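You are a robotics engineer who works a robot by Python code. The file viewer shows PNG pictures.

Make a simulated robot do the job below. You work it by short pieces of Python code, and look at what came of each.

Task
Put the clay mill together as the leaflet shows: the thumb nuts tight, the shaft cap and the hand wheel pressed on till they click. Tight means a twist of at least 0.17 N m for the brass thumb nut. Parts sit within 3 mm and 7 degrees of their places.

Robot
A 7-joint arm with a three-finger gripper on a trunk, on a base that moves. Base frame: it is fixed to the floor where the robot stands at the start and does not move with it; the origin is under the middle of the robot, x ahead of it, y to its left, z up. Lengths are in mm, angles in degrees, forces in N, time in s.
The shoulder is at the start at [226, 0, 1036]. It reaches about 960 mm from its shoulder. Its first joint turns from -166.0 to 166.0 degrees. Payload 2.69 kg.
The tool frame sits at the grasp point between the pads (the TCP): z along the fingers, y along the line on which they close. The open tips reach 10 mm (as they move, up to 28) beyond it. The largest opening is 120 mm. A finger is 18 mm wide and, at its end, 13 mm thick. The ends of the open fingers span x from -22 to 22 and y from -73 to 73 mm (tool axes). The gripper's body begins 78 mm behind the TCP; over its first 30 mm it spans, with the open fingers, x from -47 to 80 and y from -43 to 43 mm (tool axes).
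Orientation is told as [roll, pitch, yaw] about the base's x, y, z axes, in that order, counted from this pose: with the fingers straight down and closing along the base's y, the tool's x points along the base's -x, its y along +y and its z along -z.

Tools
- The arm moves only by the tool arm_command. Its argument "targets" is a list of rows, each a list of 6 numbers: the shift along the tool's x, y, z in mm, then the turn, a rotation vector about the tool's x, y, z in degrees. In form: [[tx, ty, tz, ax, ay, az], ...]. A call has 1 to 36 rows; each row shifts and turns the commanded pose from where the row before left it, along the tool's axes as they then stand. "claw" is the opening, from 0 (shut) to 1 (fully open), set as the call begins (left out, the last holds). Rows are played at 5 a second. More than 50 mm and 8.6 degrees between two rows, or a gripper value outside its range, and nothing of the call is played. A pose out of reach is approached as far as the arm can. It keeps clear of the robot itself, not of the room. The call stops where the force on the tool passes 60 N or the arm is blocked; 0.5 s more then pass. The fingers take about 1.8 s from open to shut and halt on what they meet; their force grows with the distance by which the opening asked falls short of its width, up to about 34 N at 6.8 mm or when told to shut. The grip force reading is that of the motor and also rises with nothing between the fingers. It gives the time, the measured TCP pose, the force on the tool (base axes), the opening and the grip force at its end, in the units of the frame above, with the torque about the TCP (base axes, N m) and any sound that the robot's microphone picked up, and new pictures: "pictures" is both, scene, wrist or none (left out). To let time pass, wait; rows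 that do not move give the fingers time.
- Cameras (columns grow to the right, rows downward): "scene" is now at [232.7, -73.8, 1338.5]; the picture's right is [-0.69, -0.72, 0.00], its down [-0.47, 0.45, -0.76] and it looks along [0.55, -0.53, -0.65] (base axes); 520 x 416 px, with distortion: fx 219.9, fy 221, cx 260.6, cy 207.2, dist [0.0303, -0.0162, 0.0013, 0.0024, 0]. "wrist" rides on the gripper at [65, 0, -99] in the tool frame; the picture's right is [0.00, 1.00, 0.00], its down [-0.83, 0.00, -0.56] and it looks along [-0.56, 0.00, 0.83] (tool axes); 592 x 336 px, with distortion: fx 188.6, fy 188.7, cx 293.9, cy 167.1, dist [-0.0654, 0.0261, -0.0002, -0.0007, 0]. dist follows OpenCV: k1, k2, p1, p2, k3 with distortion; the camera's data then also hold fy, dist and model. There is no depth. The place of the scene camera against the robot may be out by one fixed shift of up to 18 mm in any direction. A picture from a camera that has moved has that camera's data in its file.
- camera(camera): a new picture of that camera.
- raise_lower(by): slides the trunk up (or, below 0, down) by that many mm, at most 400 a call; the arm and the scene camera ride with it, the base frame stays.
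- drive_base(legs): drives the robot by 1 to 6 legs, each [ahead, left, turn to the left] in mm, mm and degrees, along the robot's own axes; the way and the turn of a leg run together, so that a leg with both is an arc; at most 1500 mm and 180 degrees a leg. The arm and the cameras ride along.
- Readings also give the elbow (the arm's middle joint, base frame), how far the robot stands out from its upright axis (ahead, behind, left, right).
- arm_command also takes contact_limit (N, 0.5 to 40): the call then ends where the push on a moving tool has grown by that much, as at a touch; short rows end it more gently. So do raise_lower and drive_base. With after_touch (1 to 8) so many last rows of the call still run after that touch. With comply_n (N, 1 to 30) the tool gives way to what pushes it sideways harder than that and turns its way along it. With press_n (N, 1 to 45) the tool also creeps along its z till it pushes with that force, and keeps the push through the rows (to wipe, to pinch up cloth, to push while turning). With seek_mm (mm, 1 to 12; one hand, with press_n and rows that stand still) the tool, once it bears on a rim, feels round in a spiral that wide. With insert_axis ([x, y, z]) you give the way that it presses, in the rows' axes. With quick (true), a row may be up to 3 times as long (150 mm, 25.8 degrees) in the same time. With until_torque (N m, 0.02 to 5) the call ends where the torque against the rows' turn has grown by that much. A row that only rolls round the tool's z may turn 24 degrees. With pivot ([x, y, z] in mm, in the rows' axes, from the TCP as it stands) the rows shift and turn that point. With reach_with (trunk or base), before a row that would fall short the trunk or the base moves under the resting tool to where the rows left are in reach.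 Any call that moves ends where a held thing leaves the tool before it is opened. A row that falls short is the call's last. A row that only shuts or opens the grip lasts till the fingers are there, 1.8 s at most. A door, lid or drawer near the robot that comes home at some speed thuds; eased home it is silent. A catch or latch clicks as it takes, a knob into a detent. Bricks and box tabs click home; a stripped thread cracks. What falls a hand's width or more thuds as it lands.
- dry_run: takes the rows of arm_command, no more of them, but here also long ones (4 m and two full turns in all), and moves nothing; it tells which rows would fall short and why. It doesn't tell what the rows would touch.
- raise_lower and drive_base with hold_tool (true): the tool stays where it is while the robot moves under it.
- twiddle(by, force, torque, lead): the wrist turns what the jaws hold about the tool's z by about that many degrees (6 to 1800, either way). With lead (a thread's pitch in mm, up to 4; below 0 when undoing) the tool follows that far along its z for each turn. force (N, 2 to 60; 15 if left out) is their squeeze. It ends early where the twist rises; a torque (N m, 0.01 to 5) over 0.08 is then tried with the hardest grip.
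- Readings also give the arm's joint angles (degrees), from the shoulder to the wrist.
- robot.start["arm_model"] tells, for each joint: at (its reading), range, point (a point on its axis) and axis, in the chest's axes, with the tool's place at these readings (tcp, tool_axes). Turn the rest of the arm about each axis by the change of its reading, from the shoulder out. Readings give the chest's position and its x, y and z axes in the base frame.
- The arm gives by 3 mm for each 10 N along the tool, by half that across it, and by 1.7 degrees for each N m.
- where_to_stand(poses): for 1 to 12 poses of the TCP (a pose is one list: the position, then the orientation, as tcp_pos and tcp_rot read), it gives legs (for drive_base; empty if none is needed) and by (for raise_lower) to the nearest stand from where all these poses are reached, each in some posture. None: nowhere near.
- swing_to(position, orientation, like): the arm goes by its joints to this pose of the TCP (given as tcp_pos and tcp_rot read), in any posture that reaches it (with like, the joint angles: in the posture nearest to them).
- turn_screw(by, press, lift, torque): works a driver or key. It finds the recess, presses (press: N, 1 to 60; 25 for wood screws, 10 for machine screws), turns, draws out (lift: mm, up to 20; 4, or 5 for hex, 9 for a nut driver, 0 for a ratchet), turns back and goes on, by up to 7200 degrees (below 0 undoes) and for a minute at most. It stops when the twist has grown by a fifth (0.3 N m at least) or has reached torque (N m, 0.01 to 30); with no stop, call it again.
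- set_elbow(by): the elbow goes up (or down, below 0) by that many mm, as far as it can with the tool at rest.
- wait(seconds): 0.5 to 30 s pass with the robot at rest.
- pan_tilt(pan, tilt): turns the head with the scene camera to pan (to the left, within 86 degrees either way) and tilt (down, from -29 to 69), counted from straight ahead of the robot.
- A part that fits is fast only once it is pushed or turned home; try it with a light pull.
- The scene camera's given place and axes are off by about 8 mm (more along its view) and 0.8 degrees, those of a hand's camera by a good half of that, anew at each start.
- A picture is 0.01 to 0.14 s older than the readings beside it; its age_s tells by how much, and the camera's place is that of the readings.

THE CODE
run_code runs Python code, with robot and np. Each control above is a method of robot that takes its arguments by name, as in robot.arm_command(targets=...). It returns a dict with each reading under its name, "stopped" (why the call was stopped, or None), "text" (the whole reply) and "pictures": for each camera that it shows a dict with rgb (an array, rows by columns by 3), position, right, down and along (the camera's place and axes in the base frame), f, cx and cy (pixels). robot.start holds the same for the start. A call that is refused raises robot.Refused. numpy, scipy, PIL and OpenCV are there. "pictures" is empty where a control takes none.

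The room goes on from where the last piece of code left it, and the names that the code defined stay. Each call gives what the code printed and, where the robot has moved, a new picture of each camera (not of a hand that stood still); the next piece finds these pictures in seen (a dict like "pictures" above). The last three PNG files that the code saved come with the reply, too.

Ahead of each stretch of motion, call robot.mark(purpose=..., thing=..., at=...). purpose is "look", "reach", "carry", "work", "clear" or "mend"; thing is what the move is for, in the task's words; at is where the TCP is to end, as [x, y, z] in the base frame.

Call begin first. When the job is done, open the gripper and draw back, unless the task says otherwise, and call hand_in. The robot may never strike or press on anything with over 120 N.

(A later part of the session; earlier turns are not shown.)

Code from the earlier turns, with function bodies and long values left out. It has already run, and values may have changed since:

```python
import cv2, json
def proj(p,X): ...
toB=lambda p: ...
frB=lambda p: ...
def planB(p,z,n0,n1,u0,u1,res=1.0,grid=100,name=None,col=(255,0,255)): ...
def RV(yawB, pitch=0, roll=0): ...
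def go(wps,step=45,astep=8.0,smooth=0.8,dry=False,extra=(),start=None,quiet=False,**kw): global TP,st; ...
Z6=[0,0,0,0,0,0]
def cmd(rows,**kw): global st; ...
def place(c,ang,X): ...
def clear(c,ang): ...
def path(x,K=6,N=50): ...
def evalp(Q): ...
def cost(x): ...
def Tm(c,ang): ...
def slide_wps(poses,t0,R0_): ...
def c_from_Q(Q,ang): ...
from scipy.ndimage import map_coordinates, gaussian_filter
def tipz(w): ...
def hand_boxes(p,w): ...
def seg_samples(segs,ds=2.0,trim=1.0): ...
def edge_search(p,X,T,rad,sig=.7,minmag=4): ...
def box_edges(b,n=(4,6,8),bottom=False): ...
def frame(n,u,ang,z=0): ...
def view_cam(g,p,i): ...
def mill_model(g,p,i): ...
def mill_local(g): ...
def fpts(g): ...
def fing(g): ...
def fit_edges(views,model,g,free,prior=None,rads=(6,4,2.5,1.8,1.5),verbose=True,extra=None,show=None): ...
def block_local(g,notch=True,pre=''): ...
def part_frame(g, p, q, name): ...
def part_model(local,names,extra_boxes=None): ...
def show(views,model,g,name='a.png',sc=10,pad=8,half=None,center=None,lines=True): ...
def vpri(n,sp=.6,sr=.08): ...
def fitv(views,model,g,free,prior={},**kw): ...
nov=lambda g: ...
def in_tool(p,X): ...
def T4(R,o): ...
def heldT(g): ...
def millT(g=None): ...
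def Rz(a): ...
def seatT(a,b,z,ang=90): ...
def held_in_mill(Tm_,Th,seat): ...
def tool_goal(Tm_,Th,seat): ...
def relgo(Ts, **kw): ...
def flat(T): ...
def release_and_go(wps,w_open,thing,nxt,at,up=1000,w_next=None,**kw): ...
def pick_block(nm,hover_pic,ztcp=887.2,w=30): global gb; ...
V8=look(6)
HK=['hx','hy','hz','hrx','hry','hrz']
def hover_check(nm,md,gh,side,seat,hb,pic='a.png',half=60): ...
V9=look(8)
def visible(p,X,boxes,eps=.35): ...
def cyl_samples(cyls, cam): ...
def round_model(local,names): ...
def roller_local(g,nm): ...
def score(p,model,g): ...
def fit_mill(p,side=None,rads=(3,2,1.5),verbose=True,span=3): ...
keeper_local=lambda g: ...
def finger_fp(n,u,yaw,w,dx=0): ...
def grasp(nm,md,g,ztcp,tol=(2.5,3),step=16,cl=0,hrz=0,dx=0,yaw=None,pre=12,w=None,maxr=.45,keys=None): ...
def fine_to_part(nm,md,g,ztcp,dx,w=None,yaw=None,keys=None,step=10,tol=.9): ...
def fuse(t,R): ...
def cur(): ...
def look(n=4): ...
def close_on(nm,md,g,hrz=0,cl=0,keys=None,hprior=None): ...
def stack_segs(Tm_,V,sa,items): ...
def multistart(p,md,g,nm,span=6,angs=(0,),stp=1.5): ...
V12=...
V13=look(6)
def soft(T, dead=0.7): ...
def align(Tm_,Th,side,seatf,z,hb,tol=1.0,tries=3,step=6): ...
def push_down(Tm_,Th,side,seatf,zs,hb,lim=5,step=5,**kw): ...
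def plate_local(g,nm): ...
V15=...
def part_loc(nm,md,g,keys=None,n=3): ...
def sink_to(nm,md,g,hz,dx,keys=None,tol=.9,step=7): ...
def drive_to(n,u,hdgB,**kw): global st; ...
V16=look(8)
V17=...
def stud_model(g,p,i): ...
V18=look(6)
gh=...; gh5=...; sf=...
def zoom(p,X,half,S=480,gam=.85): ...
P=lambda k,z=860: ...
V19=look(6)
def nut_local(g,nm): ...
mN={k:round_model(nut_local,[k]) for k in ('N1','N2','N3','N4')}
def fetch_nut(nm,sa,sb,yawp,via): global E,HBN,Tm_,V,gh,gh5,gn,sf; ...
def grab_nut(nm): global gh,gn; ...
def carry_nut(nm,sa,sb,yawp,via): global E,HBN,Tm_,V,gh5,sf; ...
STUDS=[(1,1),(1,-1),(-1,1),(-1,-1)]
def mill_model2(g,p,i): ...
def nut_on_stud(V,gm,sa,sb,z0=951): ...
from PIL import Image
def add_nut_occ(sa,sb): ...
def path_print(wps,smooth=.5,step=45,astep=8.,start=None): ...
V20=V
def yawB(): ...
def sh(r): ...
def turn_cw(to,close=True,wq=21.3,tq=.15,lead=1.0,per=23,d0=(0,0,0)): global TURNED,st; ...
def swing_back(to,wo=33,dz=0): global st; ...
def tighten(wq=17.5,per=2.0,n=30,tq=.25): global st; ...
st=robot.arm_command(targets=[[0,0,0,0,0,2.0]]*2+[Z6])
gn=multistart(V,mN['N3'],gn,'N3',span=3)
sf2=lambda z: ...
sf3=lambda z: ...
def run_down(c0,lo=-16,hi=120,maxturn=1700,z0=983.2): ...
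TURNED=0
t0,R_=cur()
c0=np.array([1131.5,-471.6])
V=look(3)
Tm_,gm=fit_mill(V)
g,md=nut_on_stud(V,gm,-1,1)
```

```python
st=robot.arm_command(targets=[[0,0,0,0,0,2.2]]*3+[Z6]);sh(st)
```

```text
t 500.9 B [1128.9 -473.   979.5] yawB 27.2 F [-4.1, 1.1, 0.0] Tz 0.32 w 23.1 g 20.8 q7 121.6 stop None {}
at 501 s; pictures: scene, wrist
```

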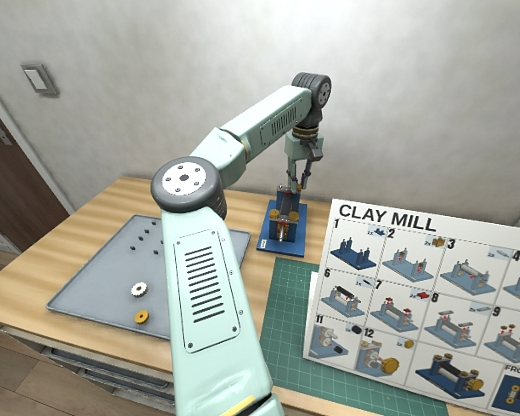

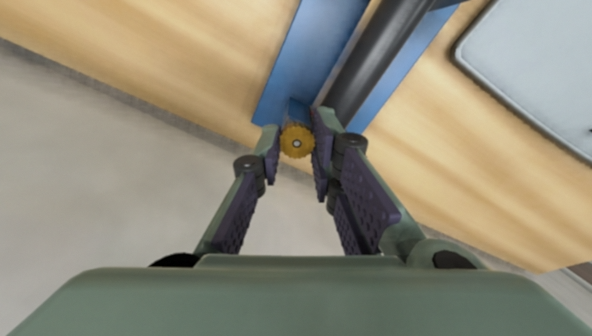

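```python
ims=[]
for nmv in ['V1','V2','V8','V9','V10','V12','V13','V15','V16','V17','V18','V19','V20']:
    p=globals()[nmv];X=frB([727,-190,860.]);uv=proj(p,X);print(nmv,np.round(uv),round(np.linalg.norm(X-p['position'])),np.round(toB(p['position'])))
for p in (V20,):
    for z in (854,864):
        ims.append(planB(p,z,670,800,-300,-120,res=.25,grid=20))
Image.fromarray(np.hstack(ims)).save('a.png')
```

```text
V1 [ 5413. -9463.] 268 [ 903. -288. 1036.]
V2 [ 35541. -53330.] 220 [ 877. -288.  988.]
V8 [ 472. -125.] 192 [ 821. -243. 1019.]
V9 [622. -89.] 253 [ 904. -137. 1033.]
V10 [558. 180.] 327 [ 939. -387. 1011.]
V12 [261. -47.] 168 [ 713. -142. 1021.]
V13 [370. 123.] 184 [ 794. -131. 1020.]
V15 [101.  25.] 195 [ 706.  -65. 1008.]
V16 [449. 128.] 213 [ 671. -327. 1013.]
V17 [393. 176.] 217 [ 855. -109. 1015.]
V18 [466. 189.] 284 [ 867.   -0. 1018.]
V19 [481. 143.] 249 [ 848. -341. 1017.]
V20 [460.  46.] 197 [ 844. -210. 1017.]
at 501 s; pictures: a.png
```

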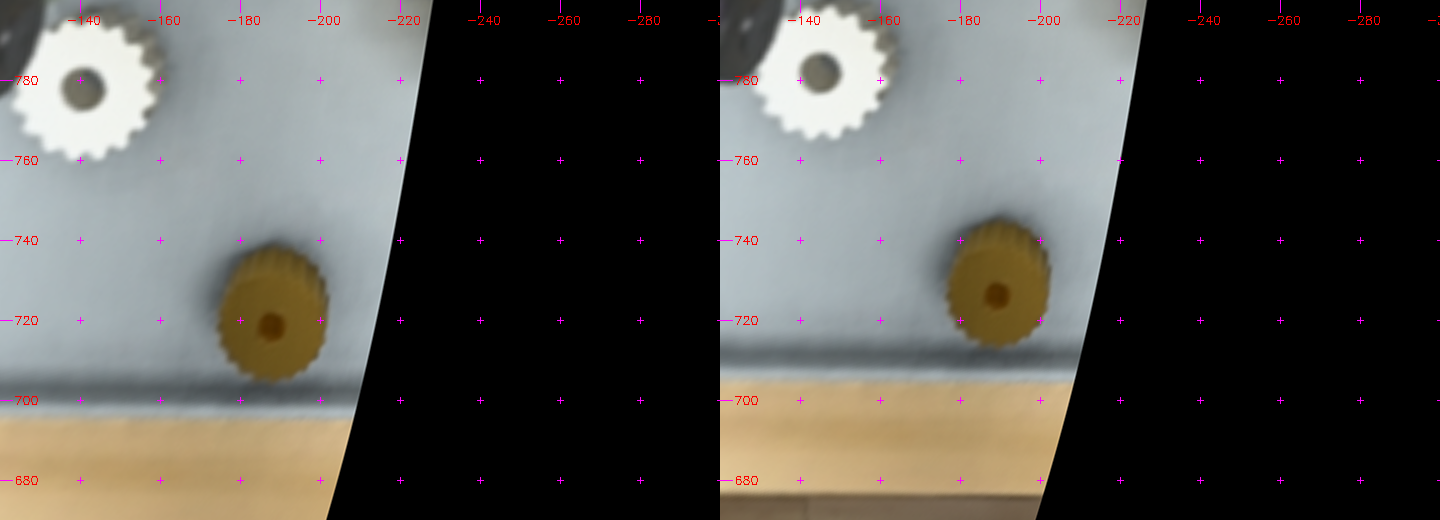

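```python
ims=[planB(p,860,680,760,-240,-110,res=.2,grid=10) for p in (V15,V16,V13,V17)]
Image.fromarray(np.vstack([np.hstack(ims[:2]),np.hstack(ims[2:])])).save('a.png')
```

```text
at 501 s; pictures: a.png
```

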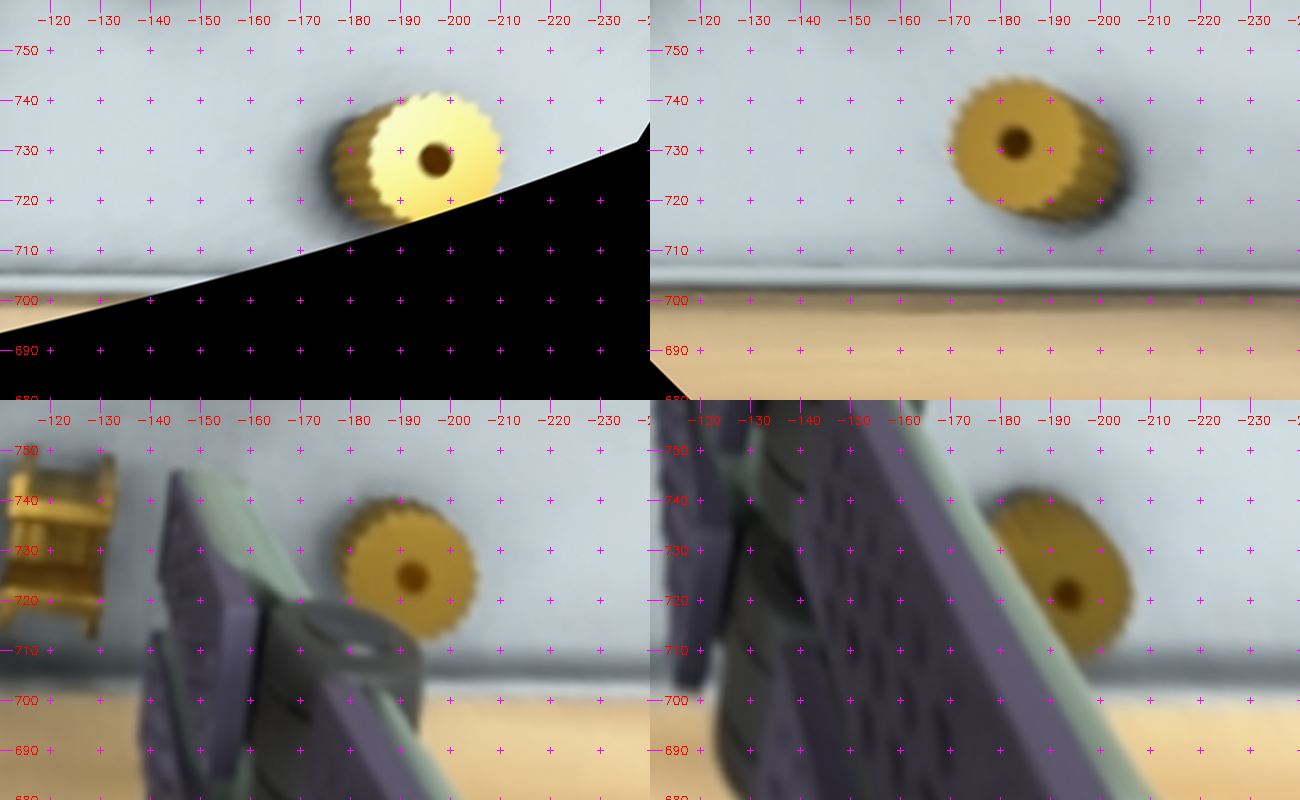

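```python
add_nut_occ(-1,1)
gn['N4n']=727.5;gn['N4u']=-190.
pN=frB([gn['N4n']+1,gn['N4u'],917.])
t0,R_=cur()
wps=[(frB([940,-335,1022.]),RV(105)),(frB([775,-220,1000.]),RV(178)),(pN+[0,0,35],RV(197)),(pN,RV(197))]
assert go([(np.array([t0[0],t0[1],1022.]),R_)]+wps,dry=True,smooth=.45)
release_and_go(wps,33,"thumb nut","thumb nut",[float(x) for x in pN-[0,0,31]],up=1010)
V=look(4);gn=multistart(V,mN['N4'],gn,'N4',span=3)
print(gn['N4n'],gn['N4u'],gn['_r'],in_tool(V,frB([gn['N4n'],gn['N4u'],gn['ztray']])))
a=show([V],mN['N4'],gn,'a.png',half=55)
V22=V
```

```text
23 rows every row is in reach
t 506.8 B [ 733.72 -185.23  914.5 ] rot [0.0, 0.4, 174.2] F [-0.2, 0.2, 0.3] T [0.0, 0.04, 0.02] w 32.5 g 0.0 stop None
   q [-119.9, 101.4, 77.1, 123.0, 73.5, 94.0, -21.0] elbowB [ 375.68 -186.66 1112.5 ] chestz 1034.6 {"joints allow a turn about the tool's z of": [190.0, 0.0]}
   camTCP B [ 734.38 -183.63  916.24] err [ 5.88  6.37 -0.76] rot err [-0.02 -0.36 -0.81]
N4 score 71 726.60 -189.57 0.45
726.5955067819435 -189.56660897705524 0.2817344403920567 [-9.53  3.55 62.18]
at 507 s; pictures: scene, wrist, a.png
```

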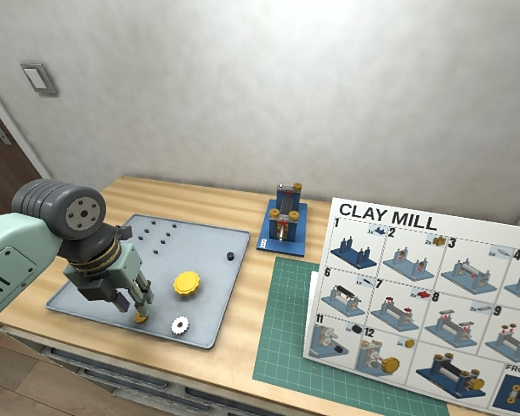

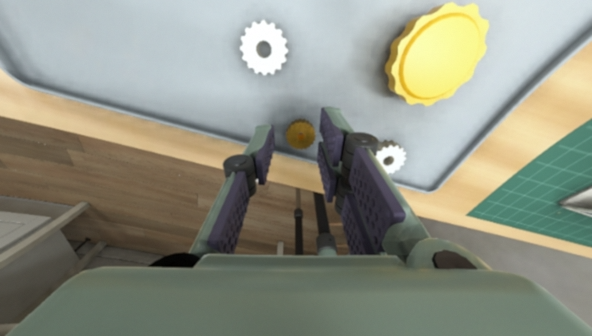

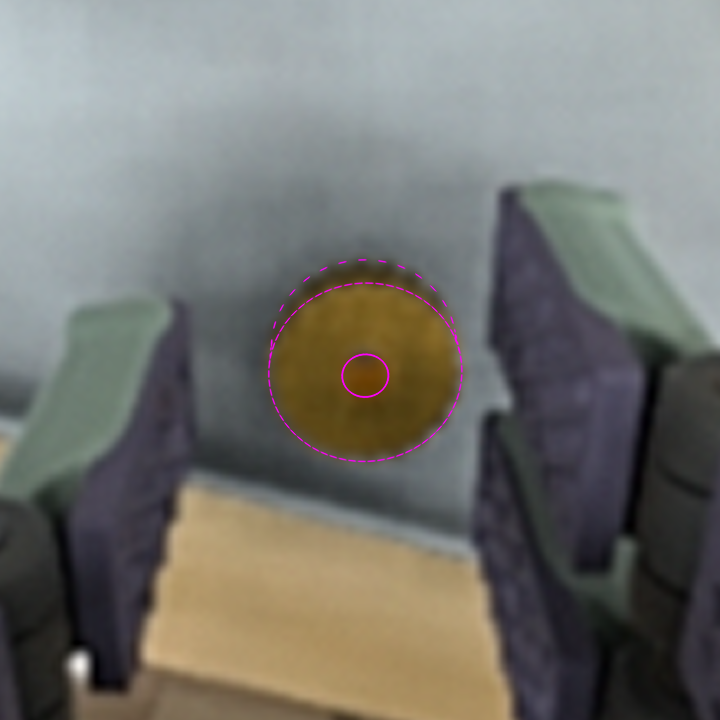

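```python
grab_nut('N4');print({k:round(gh[k],2) for k in HK})
assert abs(gh['hx'])<2 and abs(gh['hz']-32)<1.5
V23=look(4)
```

```text
part in tool [-9.53  3.54 62.18] fit 0.28
t 509.0 B [ 726.46 -190.75  884.4 ] rot [0.0, 0.4, 174.1] F [0.3, 0.4, 0.8] T [-0.04, 0.03, 0.02] w 32.5 g 0.1 stop None
   q [-119.6, 90.7, 76.4, 126.4, 81.4, 100.2, -23.6] elbowB [ 371.78 -182.63 1051.2 ] chestz 1037.1 {"joints allow a turn about the tool's z of": [190.0, -10.0]}
part in tool [-0.21 -0.67 31.11] fit 0.20
part in tool [-0.23 -0.69 31.11]
t 510.2 B [ 726.33 -190.7   884.1 ] rot [-0.1, 0.4, 174.0] F [0.7, -0.1, -0.4] T [-0.01, -0.03, 0.01] w 23.0 g 34.2 stop None
   q [-119.6, 90.7, 76.5, 126.4, 81.5, 100.1, -23.6] elbowB [ 371.78 -182.63 1051.2 ] chestz 1037.1 {'mean force': [-0.02, 0.22, 0.0], "joints allow a turn about the tool's z of": [190.0, -10.0]}
n 93 med|r| 0.18 hx=-0.28(0.22) hy=0.15(0.15) hz=31.15(0.35) hrx=-0.10(0.48) hry=0.06(0.46) hrz=0.00(0.01)
{'hx': -0.28, 'hy': 0.15, 'hz': 31.15, 'hrx': -0.1, 'hry': 0.06, 'hrz': 0.0}
at 510 s; pictures: scene, wrist, b.png
```

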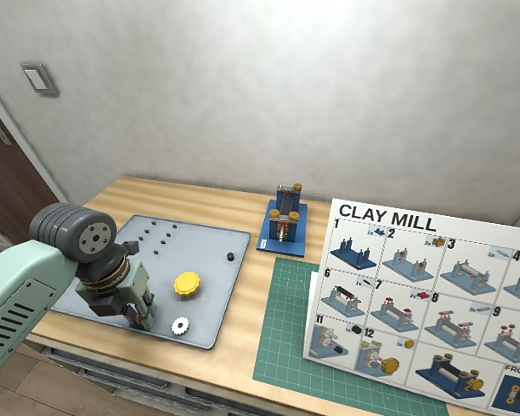

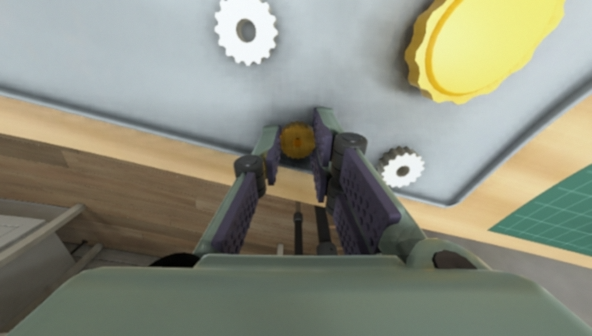

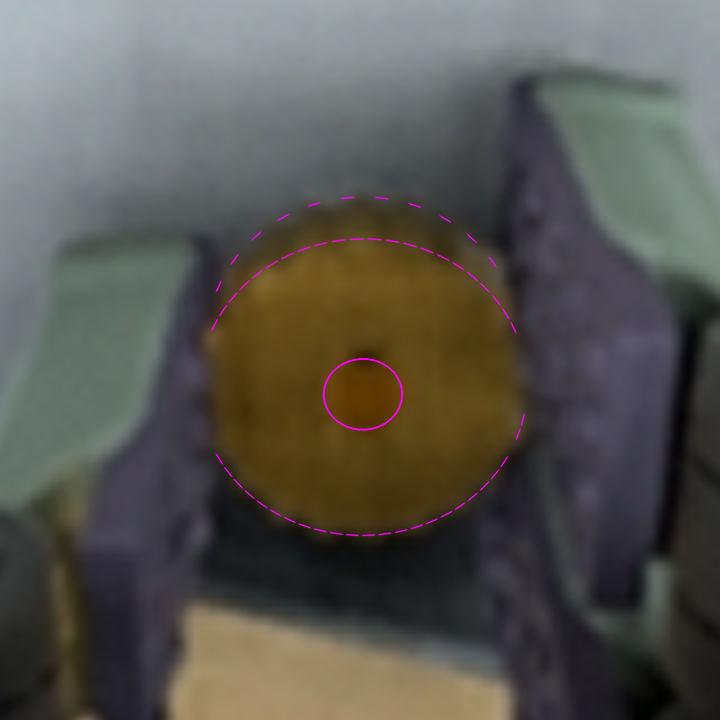

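```python
carry_nut('N4',-1,-1,90,[(frB([800,-225,1005.]),RV(172)),(frB([1010,-345,1030.]),RV(110))])
```

```text
16 rows every row is in reach
t 514.0 B [1128.95 -420.29 1001.6 ] rot [0.1, 0.1, 68.3] F [0.2, 0.5, -1.5] T [-0.01, 0.03, 0.01] w 23.0 g 33.7 stop None
   q [-41.4, 105.5, 80.8, 63.9, 79.6, 104.9, 64.6] elbowB [ 798.43 -304.04 1142.3 ] chestz 1037.5 {"joints allow a turn about the tool's z of": [100.0, -240.0]}
   camTCP B [1129.4  -419.94 1002.42] err [-1.52  2.74  0.67] rot err [0.   0.17 0.02]
mill fit 174: 1064.32 -446.84 -179.71 dz -1.56
n 90 med|r| 0.17 hx=-0.36(0.19) hy=0.35(0.13) hz=31.33(0.28) hrx=-0.11(0.48) hry=-0.19(0.45) hrz=0.00(0.01)
held part vs seat: xyz [-2.02 -1.1   8.93] rot [-0.35 -0.22  0.08]
at 514 s; pictures: scene, wrist, a.png
```

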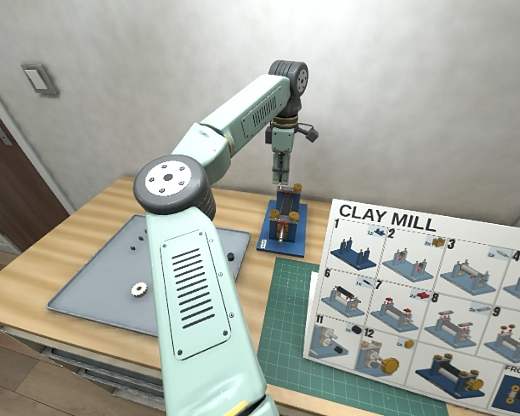

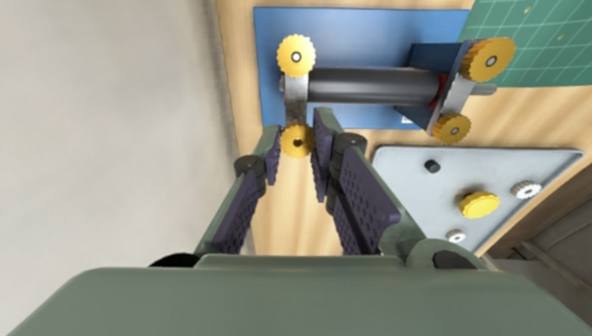

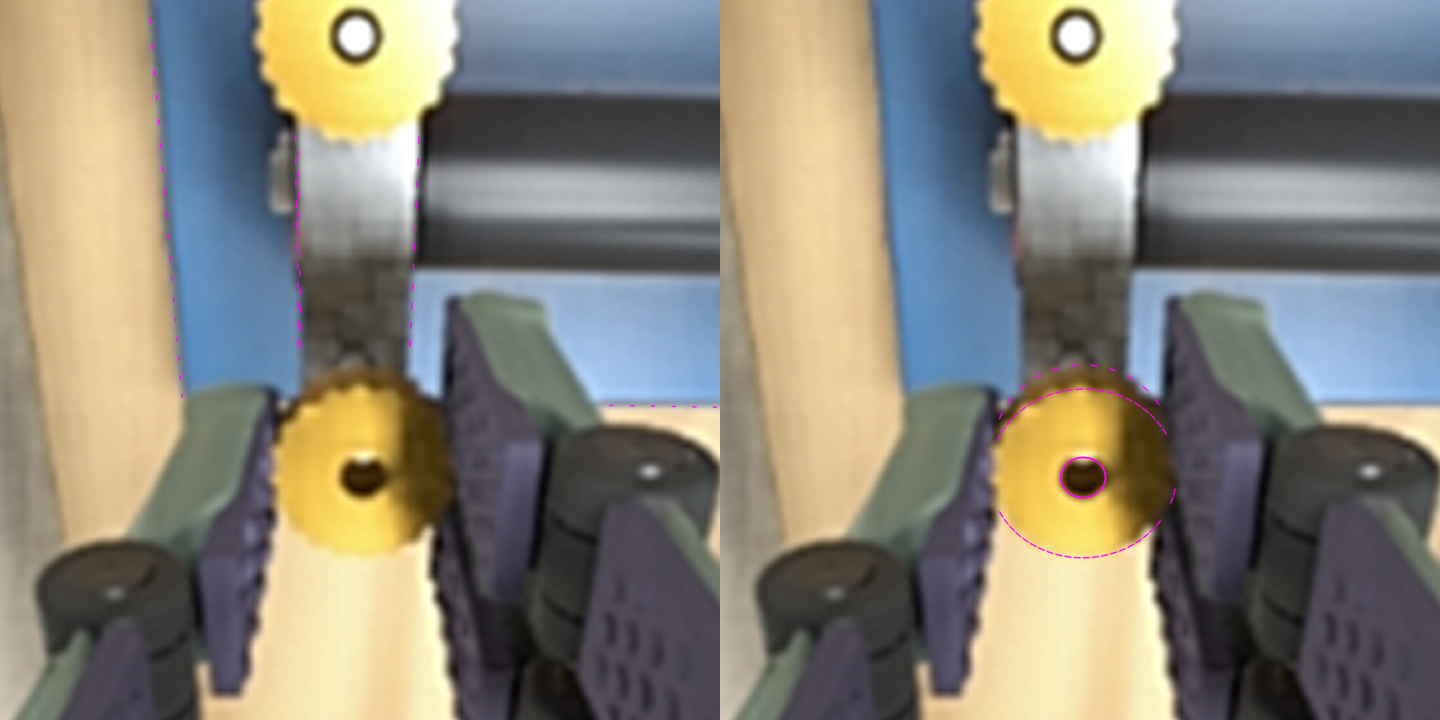

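```python
Th=heldT(dict(gh5,hrx=0,hry=0,hx=gh5['hx']+.15))
sf2=lambda z: sf(z)@T4(np.eye(3),[-.3,0.1,0])
Tm_,gm,V,E=align(Tm_,Th,-1,sf2,2.5,HBN)
Tm_,gm,V,E=push_down(Tm_,Th,-1,sf2,[1,-12],HBN,lim=3,step=1.5)
a=show([V],mill_model2,gm,'a.png',half=60,center=(297,110))
```

```text
mill fit 162: 1064.87 -447.82 -179.73 dz -1.93
held part vs seat: xyz [-0.81  0.25  1.88] rot [0.2  0.01 0.26]
t 516.5 B [1131.25 -423.57  990.3 ] rot [0.2, 0.0, 68.0] F [-0.4, -0.6, 0.6] T [0.0, 0.03, 0.01] w 23.0 g 33.6 stop stopped in row 6: the force on the tool changed by as much as was asked; the commanded pose now lies on the row's line, as far along as the tool got
   q [-41.5, 104.7, 81.3, 64.6, 79.9, 104.1, 64.6] elbowB [ 803.65 -304.41 1134.6 ] chestz 1037.4 {"joints allow a turn about the tool's z of": [100.0, -240.0], 'stopped in row 6': "the force on the tool changed by as much as was asked; the commanded pose now lies on the row's line, as far along as the tool got"}
   camTCP B [1131.83 -422.74  991.21] err [ 0.68 -0.66  9.35] rot err [ 0.04  0.31 -0.28]
mill fit 153: 1065.18 -447.38 -179.68 dz -1.46
held part vs seat: xyz [ 0.76  0.35 -2.18] rot [-0.3  -0.08 -0.32]
at 516 s; pictures: scene, wrist, a.png
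```

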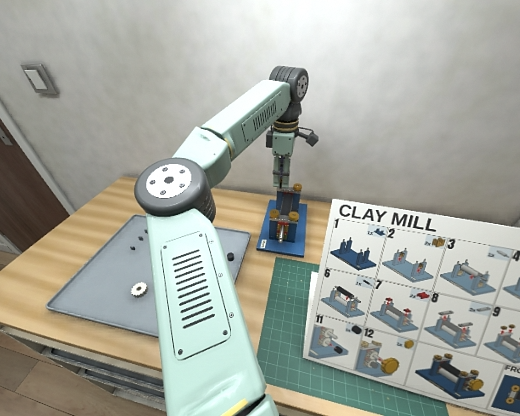

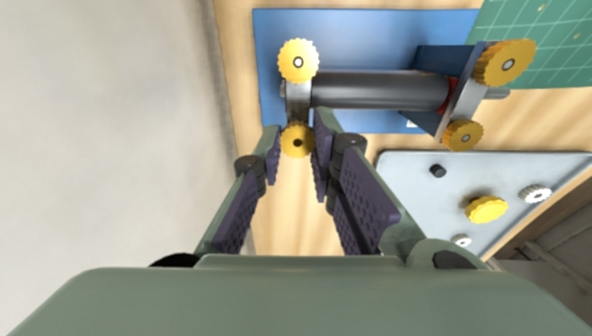

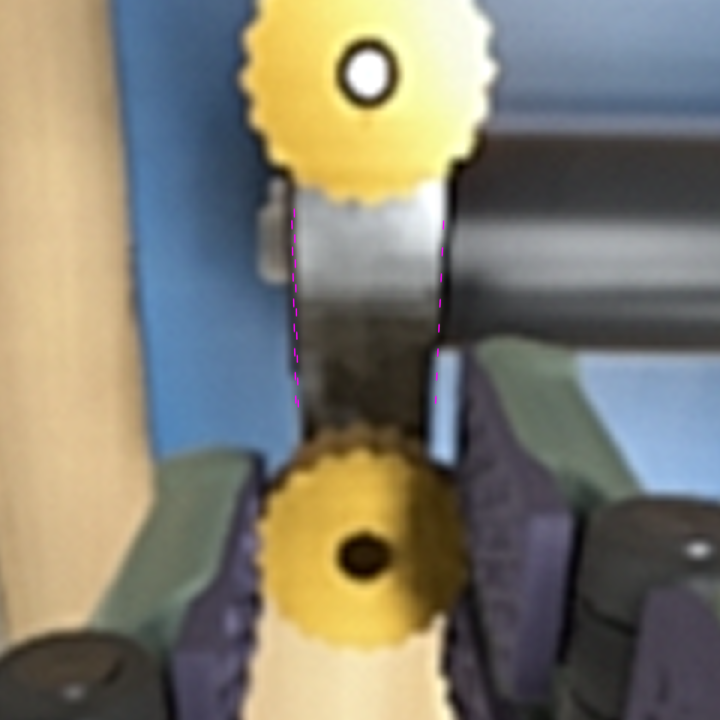

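```python
Tm_,gm,V,E=push_down(Tm_,Th,-1,sf2,[-1.7,-12],HBN,lim=3,step=1.0)
a=show([V],mill_model2,gm,'a.png',half=60,center=(297,110))
```

```text
t 519.3 B [1130.89 -422.42  982.4 ] rot [-0.3, 0.0, 68.6] F [1.7, 1.4, 0.2] T [-0.02, -0.01, -0.03] w 23.0 g 33.8 stop stopped in row 11: the force on the tool changed by as much as was asked; the commanded pose now lies on the row's line, as far along as the tool got
   q [-42.2, 104.0, 81.5, 66.2, 80.4, 102.9, 63.5] elbowB [ 799.59 -301.31 1130.6 ] chestz 1037.5 {"joints allow a turn about the tool's z of": [100.0, -240.0], 'stopped in row 11': "the force on the tool changed by as much as was asked; the commanded pose now lies on the row's line, as far along as the tool got"}
   camTCP B [1131.49 -421.67  982.66] err [-0.09  0.77  1.27] rot err [-0.12 -0.24  0.21]
mill fit 154: 1065.07 -447.34 -179.71 dz -1.49
held part vs seat: xyz [ -0.34   0.4  -10.77] rot [ 0.26 -0.01  0.24]
at 519 s; pictures: scene, wrist, a.png
```

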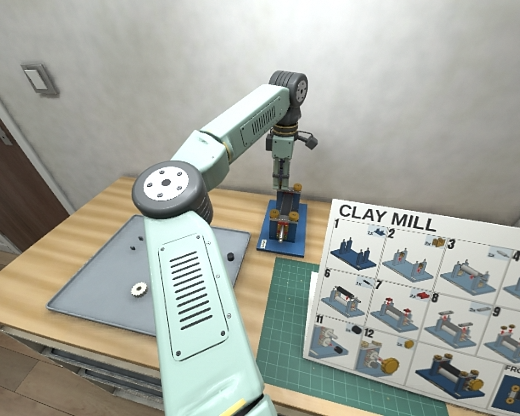

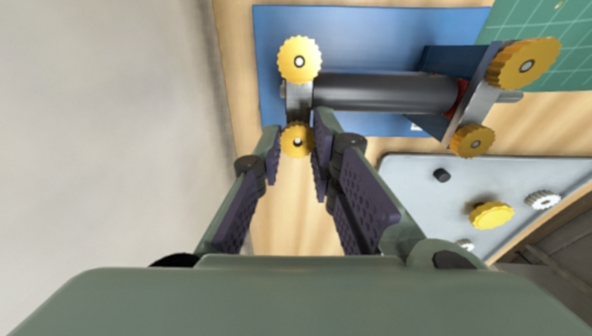

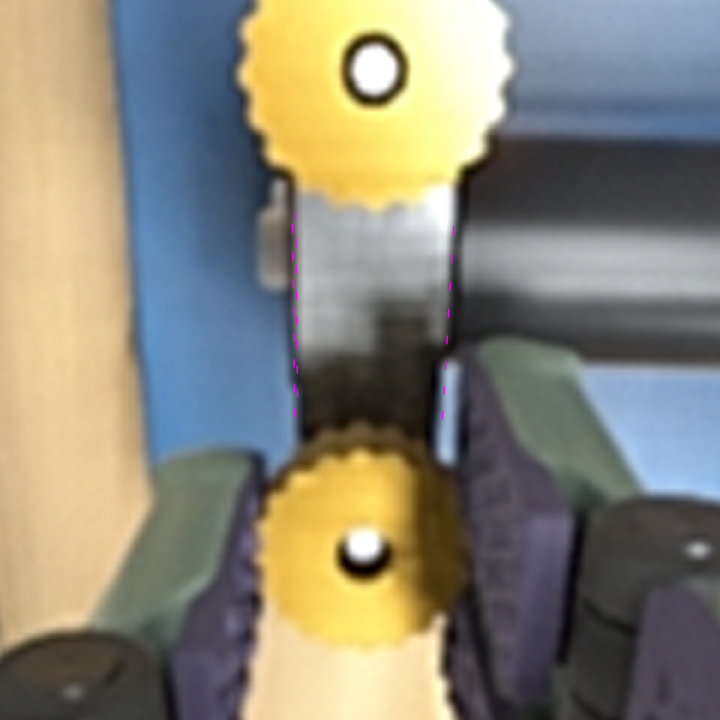

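```python
STUDS.remove((-1,-1))
TURNED=0
t0,R_=cur();c0=toB(t0)[:2]+np.array([0,.2])
robot.mark(purpose="work",thing="thumb nut",at=[float(x) for x in t0-[0,0,3.5]])
turn_cw(-5,close=False)
if not st['stopped']:
    swing_back(115);print(toB(cur()[0]),c0)
    run_down(c0,lo=-5,hi=115,maxturn=1400,z0=983.5)
print(TURNED)
V=look(3);Tm_,gm=fit_mill(V);g,md=nut_on_stud(V,gm,-1,-1)
a=show([V],md,g,'a.png',half=50)
```

```text
t 521.0 B [1130.6 -423.1  981.7] yawB -5.2 F [-0.9, -0.2, 0.3] Tz -0.01 w 23.0 g 33.9 q7 158.7 stop None {}
t 523.0 B [1129.9 -423.6  982.3] yawB 115.2 F [-0.1, -0.3, -0.4] Tz -0.01 w 32.7 g 0.1 q7 39.6 stop None {}
[1130.85 -422.22  982.5 ] [1131.49 -421.47]
t 525.3 B [1129.3 -423.4  983. ] yawB -5.2 F [-3.7, 0.1, 0.6] Tz 0.03 w 23.7 g 15.9 q7 159.2 stop None {}
t 527.8 B [1129.  -422.8  981.5] yawB 115.3 F [0.0, -0.1, 0.2] Tz 0.02 w 32.5 g 0.0 q7 39.7 stop None {}
    turned 216  z 981.8 off [-1.21 -0.34]
t 530.0 B [1128.9 -423.   981.1] yawB -5.2 F [-0.9, 0.6, -0.6] Tz -0.02 w 23.1 g 15.6 q7 159.2 stop None {}
t 532.3 B [1128.9 -423.1  981.8] yawB 114.9 F [-0.9, 0.0, 0.5] Tz 0.0 w 33.4 g 0.1 q7 39.9 stop None {}
    turned 337  z 981.8 off [-1.38 -0.97]
t 534.6 B [1130.6 -422.5  979.6] yawB -5.4 F [-2.5, 0.3, -0.5] Tz 0.01 w 23.4 g 15.8 q7 159.3 stop None {}
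t 536.7 B [1131.5 -423.9  983. ] yawB 115.7 F [-0.7, 0.2, -1.3] Tz 0.01 w 32.5 g 0.1 q7 39.3 stop None {}
    turned 457  z 983.3 off [-0.37 -1.43]
t 539.4 B [1129.4 -423.1  982. ] yawB -5.6 F [-3.1, 0.0, 2.5] Tz 0.05 w 23.7 g 16.4 q7 159.5 stop None {}
t 541.5 B [1130.2 -424.4  979.7] yawB 115.4 F [0.2, -0.5, 0.9] Tz 0.0 w 32.8 g 0.1 q7 39.3 stop None {}
    turned 578  z 980.5 off [-0.18 -1.13]
t 543.7 B [1128.9 -422.6  979.5] yawB -5.5 F [-3.5, 0.4, -0.2] Tz 0.03 w 23.5 g 15.4 q7 159.4 stop None {}
t 545.8 B [1129.2 -423.2  981.5] yawB 115.6 F [0.2, 1.3, 0.5] Tz -0.02 w 33.2 g 0.1 q7 39.1 stop None {}
    turned 699  z 981.9 off [-0.84 -0.46]
t 548.1 B [1129.6 -423.9  980. ] yawB -5.4 F [0.4, -1.1, -0.5] Tz -0.01 w 23.1 g 15.4 q7 159.1 stop None {}
t 550.2 B [1129.7 -424.1  980.1] yawB 115.2 F [0.0, 0.5, -0.2] Tz -0.01 w 32.4 g 0.0 q7 39.4 stop None {}
    turned 820  z 980.7 off [-1.25 -0.87]
t 552.6 B [1129.5 -424.5  979.5] yawB -5.2 F [-3.3, 2.0, -0.4] Tz 0.04 w 23.6 g 15.6 q7 159.1 stop None {}
t 554.7 B [1129.9 -422.8  980.7] yawB 115.4 F [0.4, -0.1, -0.4] Tz 0.03 w 33.9 g 0.1 q7 39.3 stop None {}
    turned 941  z 981.3 off [ 0.02 -0.68]
t 556.9 B [1128.8 -423.6  978.8] yawB -5.3 F [-3.0, -0.6, -0.1] Tz 0.02 w 23.1 g 16.1 q7 159.1 stop None {}
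t 559.0 B [1128.7 -422.7  979.4] yawB 115.2 F [-0.7, 0.6, -0.1] Tz -0.03 w 33.3 g 0.1 q7 39.3 stop None {}
    turned 1061  z 980.0 off [-1.58 -1.24]
t 561.3 B [1129.9 -424.   978.6] yawB -5.3 F [-2.5, 1.4, 0.3] Tz 0.0 w 23.8 g 15.6 q7 159.0 stop None {}
t 563.3 B [1130.2 -424.4  979.1] yawB 115.3 F [0.3, 0.4, -0.2] Tz 0.01 w 33.0 g 0.1 q7 39.4 stop None {}
    turned 1182  z 979.6 off [-0.61 -1.64]
t 565.7 B [1129.7 -423.9  976.4] yawB -5.3 F [-2.6, 0.7, 0.4] Tz 0.05 w 23.8 g 15.3 q7 159.2 stop None {}
t 567.8 B [1130.2 -423.4  979.7] yawB 115.4 F [0.5, 0.1, 0.0] Tz 0.01 w 32.6 g 0.1 q7 39.3 stop None {}
    turned 1302  z 980.3 off [-0.56 -1.58]
t 570.1 B [1129.2 -422.7  979. ] yawB -5.7 F [-2.8, 0.9, 1.1] Tz -0.01 w 23.6 g 15.7 q7 159.5 stop None {}
t 572.2 B [1130.9 -422.8  979.4] yawB 115.8 F [-0.3, 0.3, -0.6] Tz 0.01 w 32.5 g 0.0 q7 38.7 stop None {}
    turned 1424  z 979.5 off [ 0.71 -1.44]
1423.5
mill fit 105: 1065.80 -447.94 -179.81 dz -0.99
nut bottom z 948.02 in tool [-0.46  0.62 30.44] fit 0.38
at 572 s; pictures: scene, wrist, a.png
```

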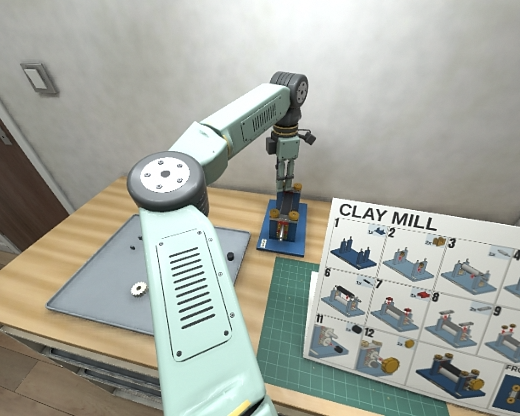

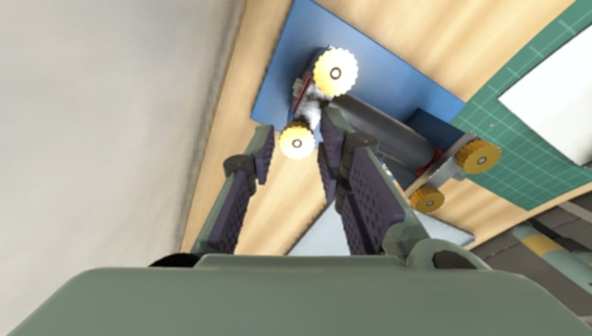

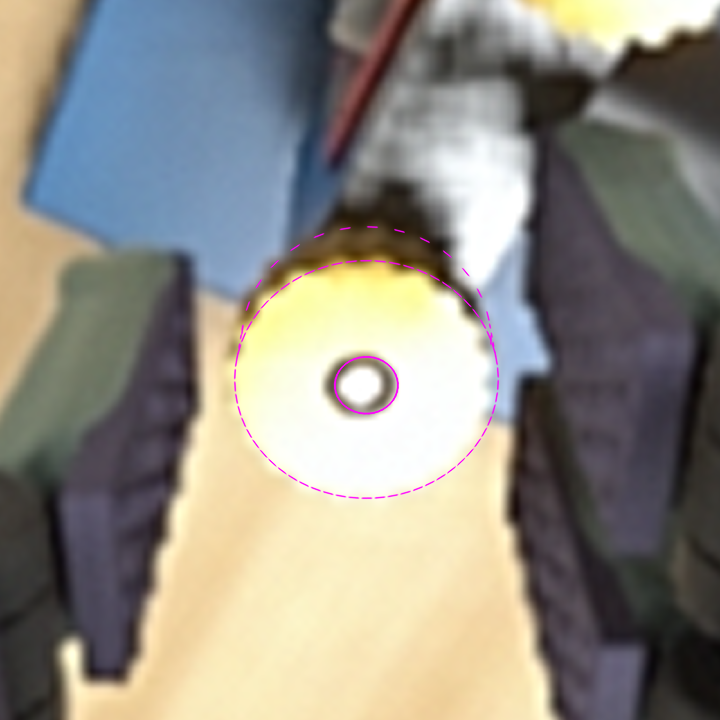

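```python
tighten(per=3.0,n=35,tq=.26)
if st['stopped']:
    st=robot.arm_command(targets=[[0,0,0,0,0,2.2]]*3+[Z6]);sh(st)
```

```text
t 576.7 B [1130.6 -423.   979.4] yawB 82.3 F [1.0, 0.1, 0.2] Tz -0.11 w 23.4 g 20.4 q7 72.0 stop stopped in row 13: the torque grew by the amount asked; the commanded pose is now the measured one {}
turned 33.5 [0.07, -0.07, -0.11] ['chest axes: [[0.928, -0.3726, 0.0], [0.3726, 0.928, 0.0], [0.0, 0.0, 1.0]]', 'head pan, tilt: [12.0, 40.0]', 'stopped in row 13: the torque grew by the amount asked; the commanded pose is now the measured one']
t 577.5 B [1130.6 -423.   979.3] yawB 76.7 F [-1.1, -0.3, 0.3] Tz 0.33 w 23.4 g 20.0 q7 77.6 stop None {}
at 578 s; pictures: scene, wrist
```

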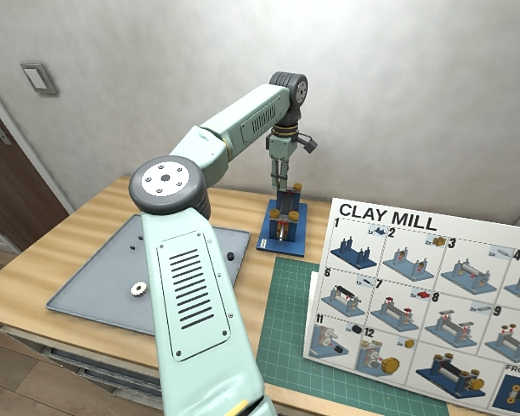

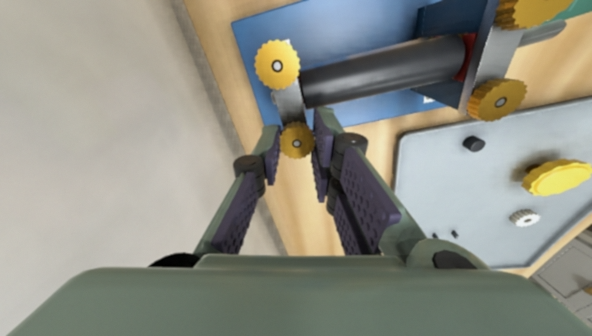

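```python
add_nut_occ(-1,-1)
V24=look(4)
parts={'G1':(782,-145,860),'G2':(728,-277,860),'cap':(912,-323,862),'wheel':(815,-252,875)}
VS=['V1','V2','V8','V9','V10','V12','V13','V15','V16','V17','V18','V19','V20','V21','V22','V23','V24']
def tiles(pn,half_mm,S=240):
    X=frB(np.array(parts[pn],float));out=[]
    for nmv in VS:
        p=globals()[nmv];d=X-p['position']
        if d@p['along']<40: continue
        uv=proj(p,X)
        if not(8<uv[0]<584 and 8<uv[1]<260): continue
        z=d/np.linalg.norm(d);x=np.cross(z,[0,0,1.]);x/=np.linalg.norm(x);y=np.cross(z,x)
        gx,gy=np.meshgrid(np.linspace(-half_mm,half_mm,S),np.linspace(-half_mm,half_mm,S))
        P=X+gx[...,None]*x+gy[...,None]*y;m=proj(p,P.reshape(-1,3)).reshape(S,S,2).astype(np.float32)
        im=cv2.remap(p['rgb'],m[...,0],m[...,1],cv2.INTER_CUBIC)
        cv2.putText(im,'%s %.0f el%.0f'%(nmv,np.linalg.norm(d),np.degrees(np.arcsin(-z[2]))),(3,14),0,.5,(255,0,0),1);out.append(im)
    while len(out)%6: out.append(np.zeros((S,S,3),np.uint8))
    return np.vstack([np.hstack(out[i:i+6]) for i in range(0,len(out),6)])
Image.fromarray(np.vstack([tiles('G1',26),tiles('G2',26)])).save('a.png')
Image.fromarray(tiles('cap',20)).save('b.png')
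Image.fromarray(tiles('wheel',45)).save('c.png')
```

```text
at 578 s; pictures: a.png, b.png, c.png
```

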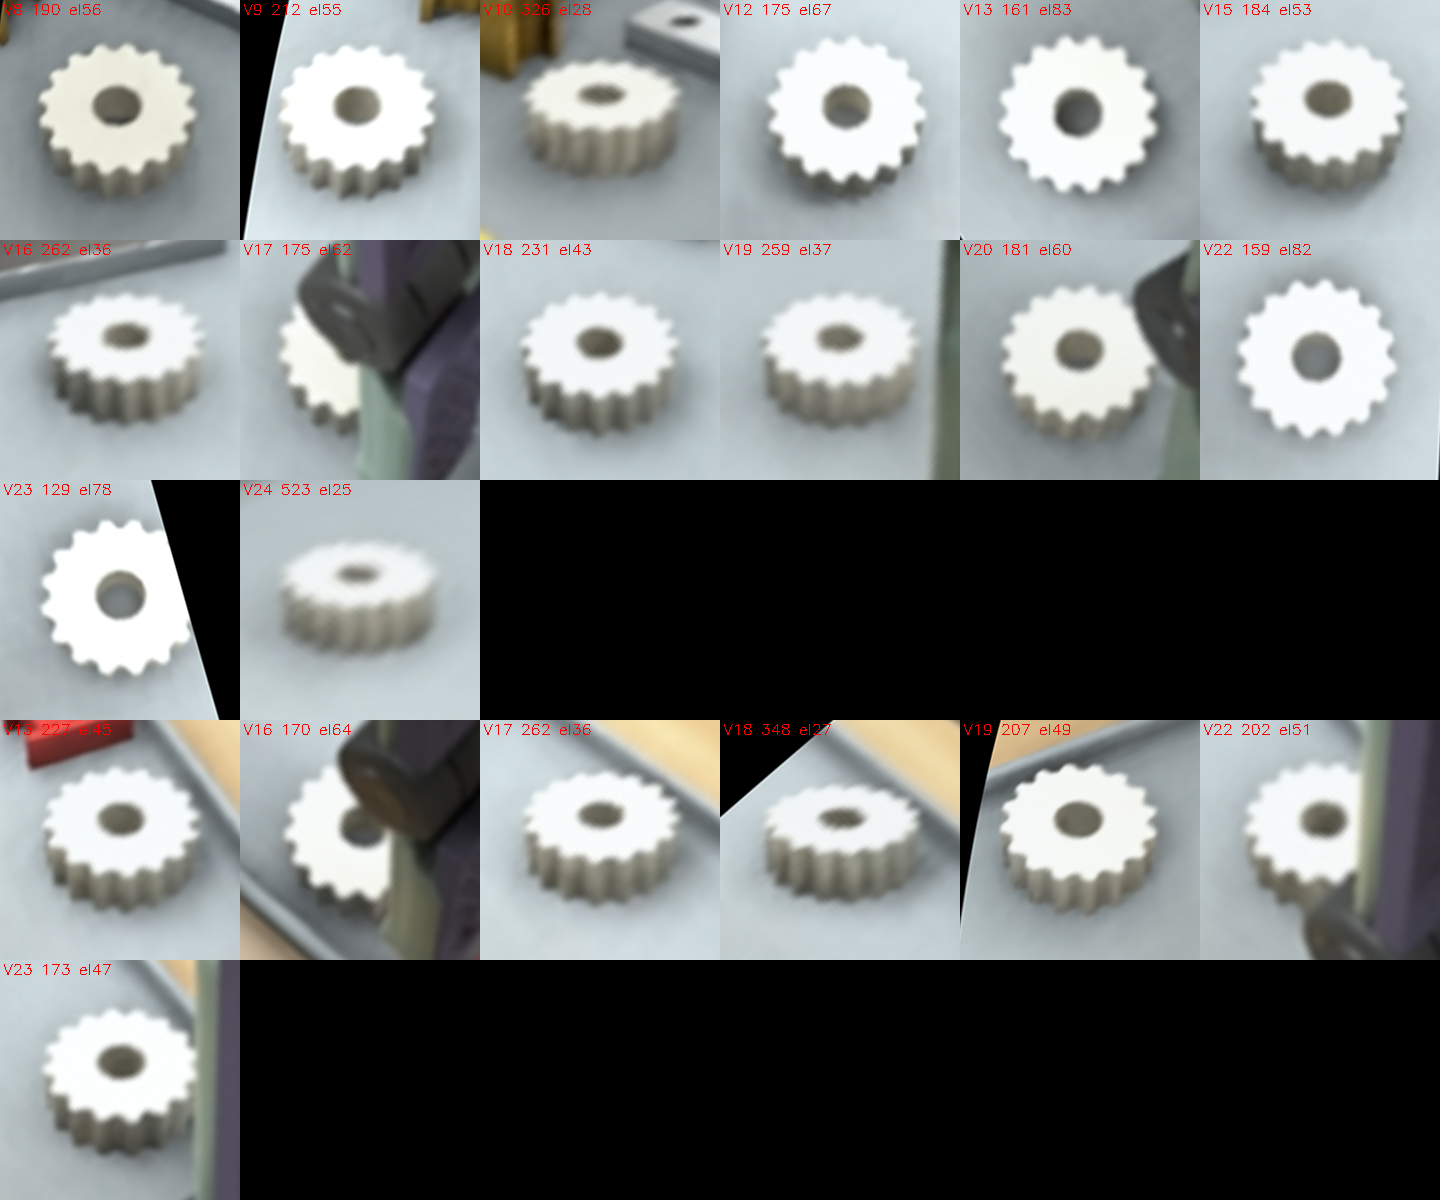

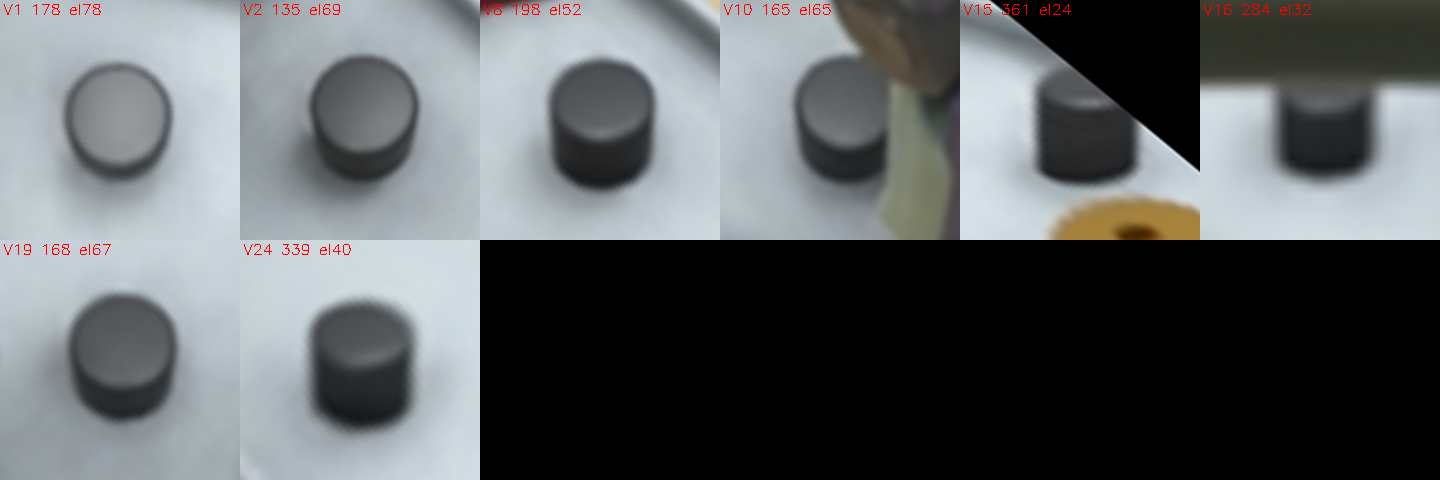

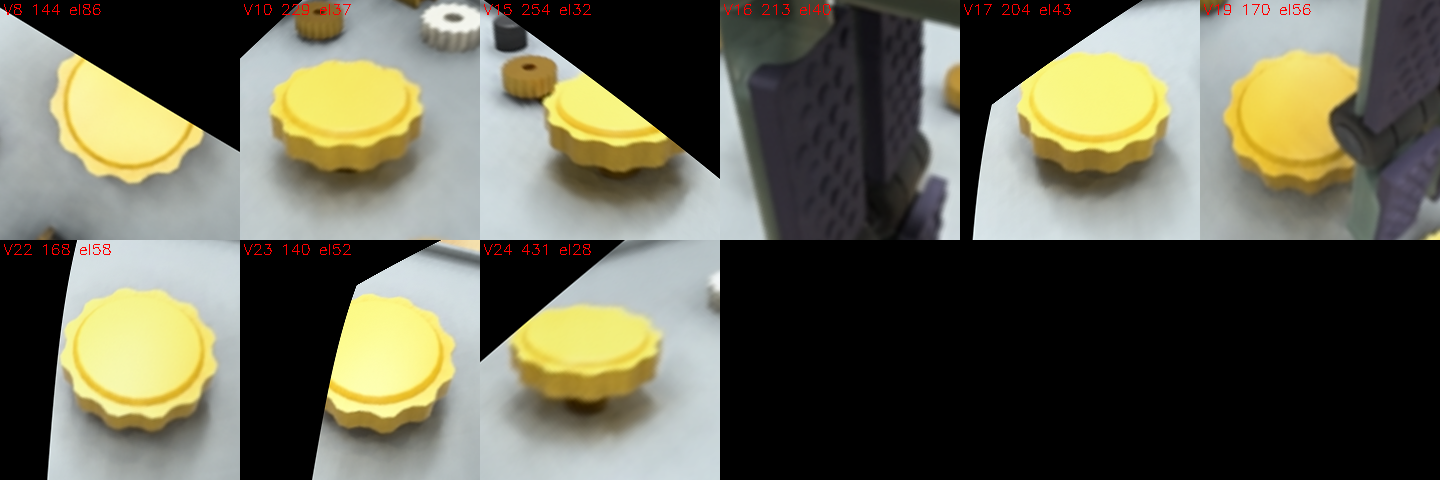

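```python
def tooth_phase(p,R,o,r0,r1,N=None,rng=range(10,22),amask=None):
    a=np.arange(0,360,1.);P=np.array([[[r*np.cos(np.radians(t)),r*np.sin(np.radians(t)),0] for t in a] for r in np.linspace(r0,r1,4)]).reshape(-1,3)@R.T+o
    uv=proj(p,P);gr=p['rgb'].astype(float).mean(2);v=map_coordinates(gr,[uv[:,1],uv[:,0]],order=1).reshape(4,-1).mean(0)
    v=v-gaussian_filter(v,12,mode='wrap')
    if amask is not None: v=v*amask(a)
    c={n:(v*np.exp(-1j*n*np.radians(a))).sum()/180 for n in ([N] if N else rng)}
    n=max(c,key=lambda k:abs(c[k]));return n,abs(c[n]),(-np.degrees(np.angle(c[n]))/n)%(360/n)
def gear_local(g,nm):
    H=g['gH'];segs=[]
    for k in range(16):
        a=np.radians(22.5*k);Rk=np.array([[np.cos(a),-np.sin(a),0],[np.sin(a),np.cos(a),0],[0,0,1]])
        for s_ in (-1,1):
            segs.append(((Rk@[g['gr'],s_*g['gw0'],H],Rk@[g['gR'],s_*g['gw1'],H]),1))
        segs.append(((Rk@[g['gR'],-g['gw1'],H],Rk@[g['gR'],g['gw1'],H]),1))
        segs.append(((Rk@[g['gR'],-g['gw1'],0],Rk@[g['gR'],g['gw1'],0]),1))
        b=a+np.radians(11.25);Rb=np.array([[np.cos(b),-np.sin(b),0],[np.sin(b),np.cos(b),0],[0,0,1]])
        segs.append(((Rb@[g['gr'],-.5,H],Rb@[g['gr'],.5,H]),1))
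    return [(2,0,H,g['gb'],0,0,40)],[(2,0,H,g['gr'])],segs
gg=dict(gR=17.3,gr=15.,gw0=2.,gw1=.8,gH=12.,gb=5.3,ztray=854.,G1n=782.,G1u=-145.,G1a=0.,G2n=728.,G2u=-277.,G2a=0.)
mG={k:round_model(gear_local,[k]) for k in ('G1','G2')}
def bore_local(g,nm): return [(2,0,g['gH'],g['gb'],0,0,40)],[]
for nm,vs in (('G1',[V8,V9,V12,V13,V15,V18,V20,V22,V23]),('G2',[V13,V17,V19,V23])):
    mb=round_model(bore_local,[nm])
    gg=fit_edges(vs,mb,gg,[nm+'n',nm+'u','gH','gb'],rads=(4,3,2,1.5))
    ph=[]
    for p in vs:
        R,o=frame(gg[nm+'n'],gg[nm+'u'],0,854+gg['gH']);x=tooth_phase(p,R,o,15.3,17);print(nm,np.round(x,1));ph.append(x[2])
    gg[nm+'a']=float(np.degrees(np.angle(np.exp(1j*16*np.radians(ph)).sum()))/16)
print(gg)
```

```text
n 300 med|r| 0.40 G1n=781.90(0.05) G1u=-145.44(0.05) gH=11.14(0.10) gb=4.96(0.03)
G1 [16.  32.3 13.4]
G1 [16.  28.6 13.2]
G1 [15.  17.9  5.1]
G1 [16.  34.1 13.7]
G1 [15.  10.7  8.8]
G1 [16.  18.7 14. ]
G1 [16.  21.9 14. ]
G1 [16.  29.1 13.5]
G1 [16.  31.7 13.5]
n 120 med|r| 0.17 G2n=727.53(0.09) G2u=-277.07(0.07) gH=12.19(0.10) gb=4.99(0.05)
G2 [16.  24.8  2.9]
G2 [16.  20.9  3.3]
G2 [16.  39.8  2.9]
G2 [16.  20.8  3. ]
{'gR': 17.3, 'gr': 15.0, 'gw0': 2.0, 'gw1': 0.8, 'gH': 12.194028263085528, 'gb': 4.986448793468018, 'ztray': 854.0, 'G1n': 781.902422813086, 'G1u': -145.44351959698014, 'G1a': -9.786759144553594, 'G2n': 727.5310868472573, 'G2u': -277.071556958122, 'G2a': 3.0150893021247644, '_r': 0.23416260503979433}
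at 578 s; pictures: none, as the robot has not moved
```

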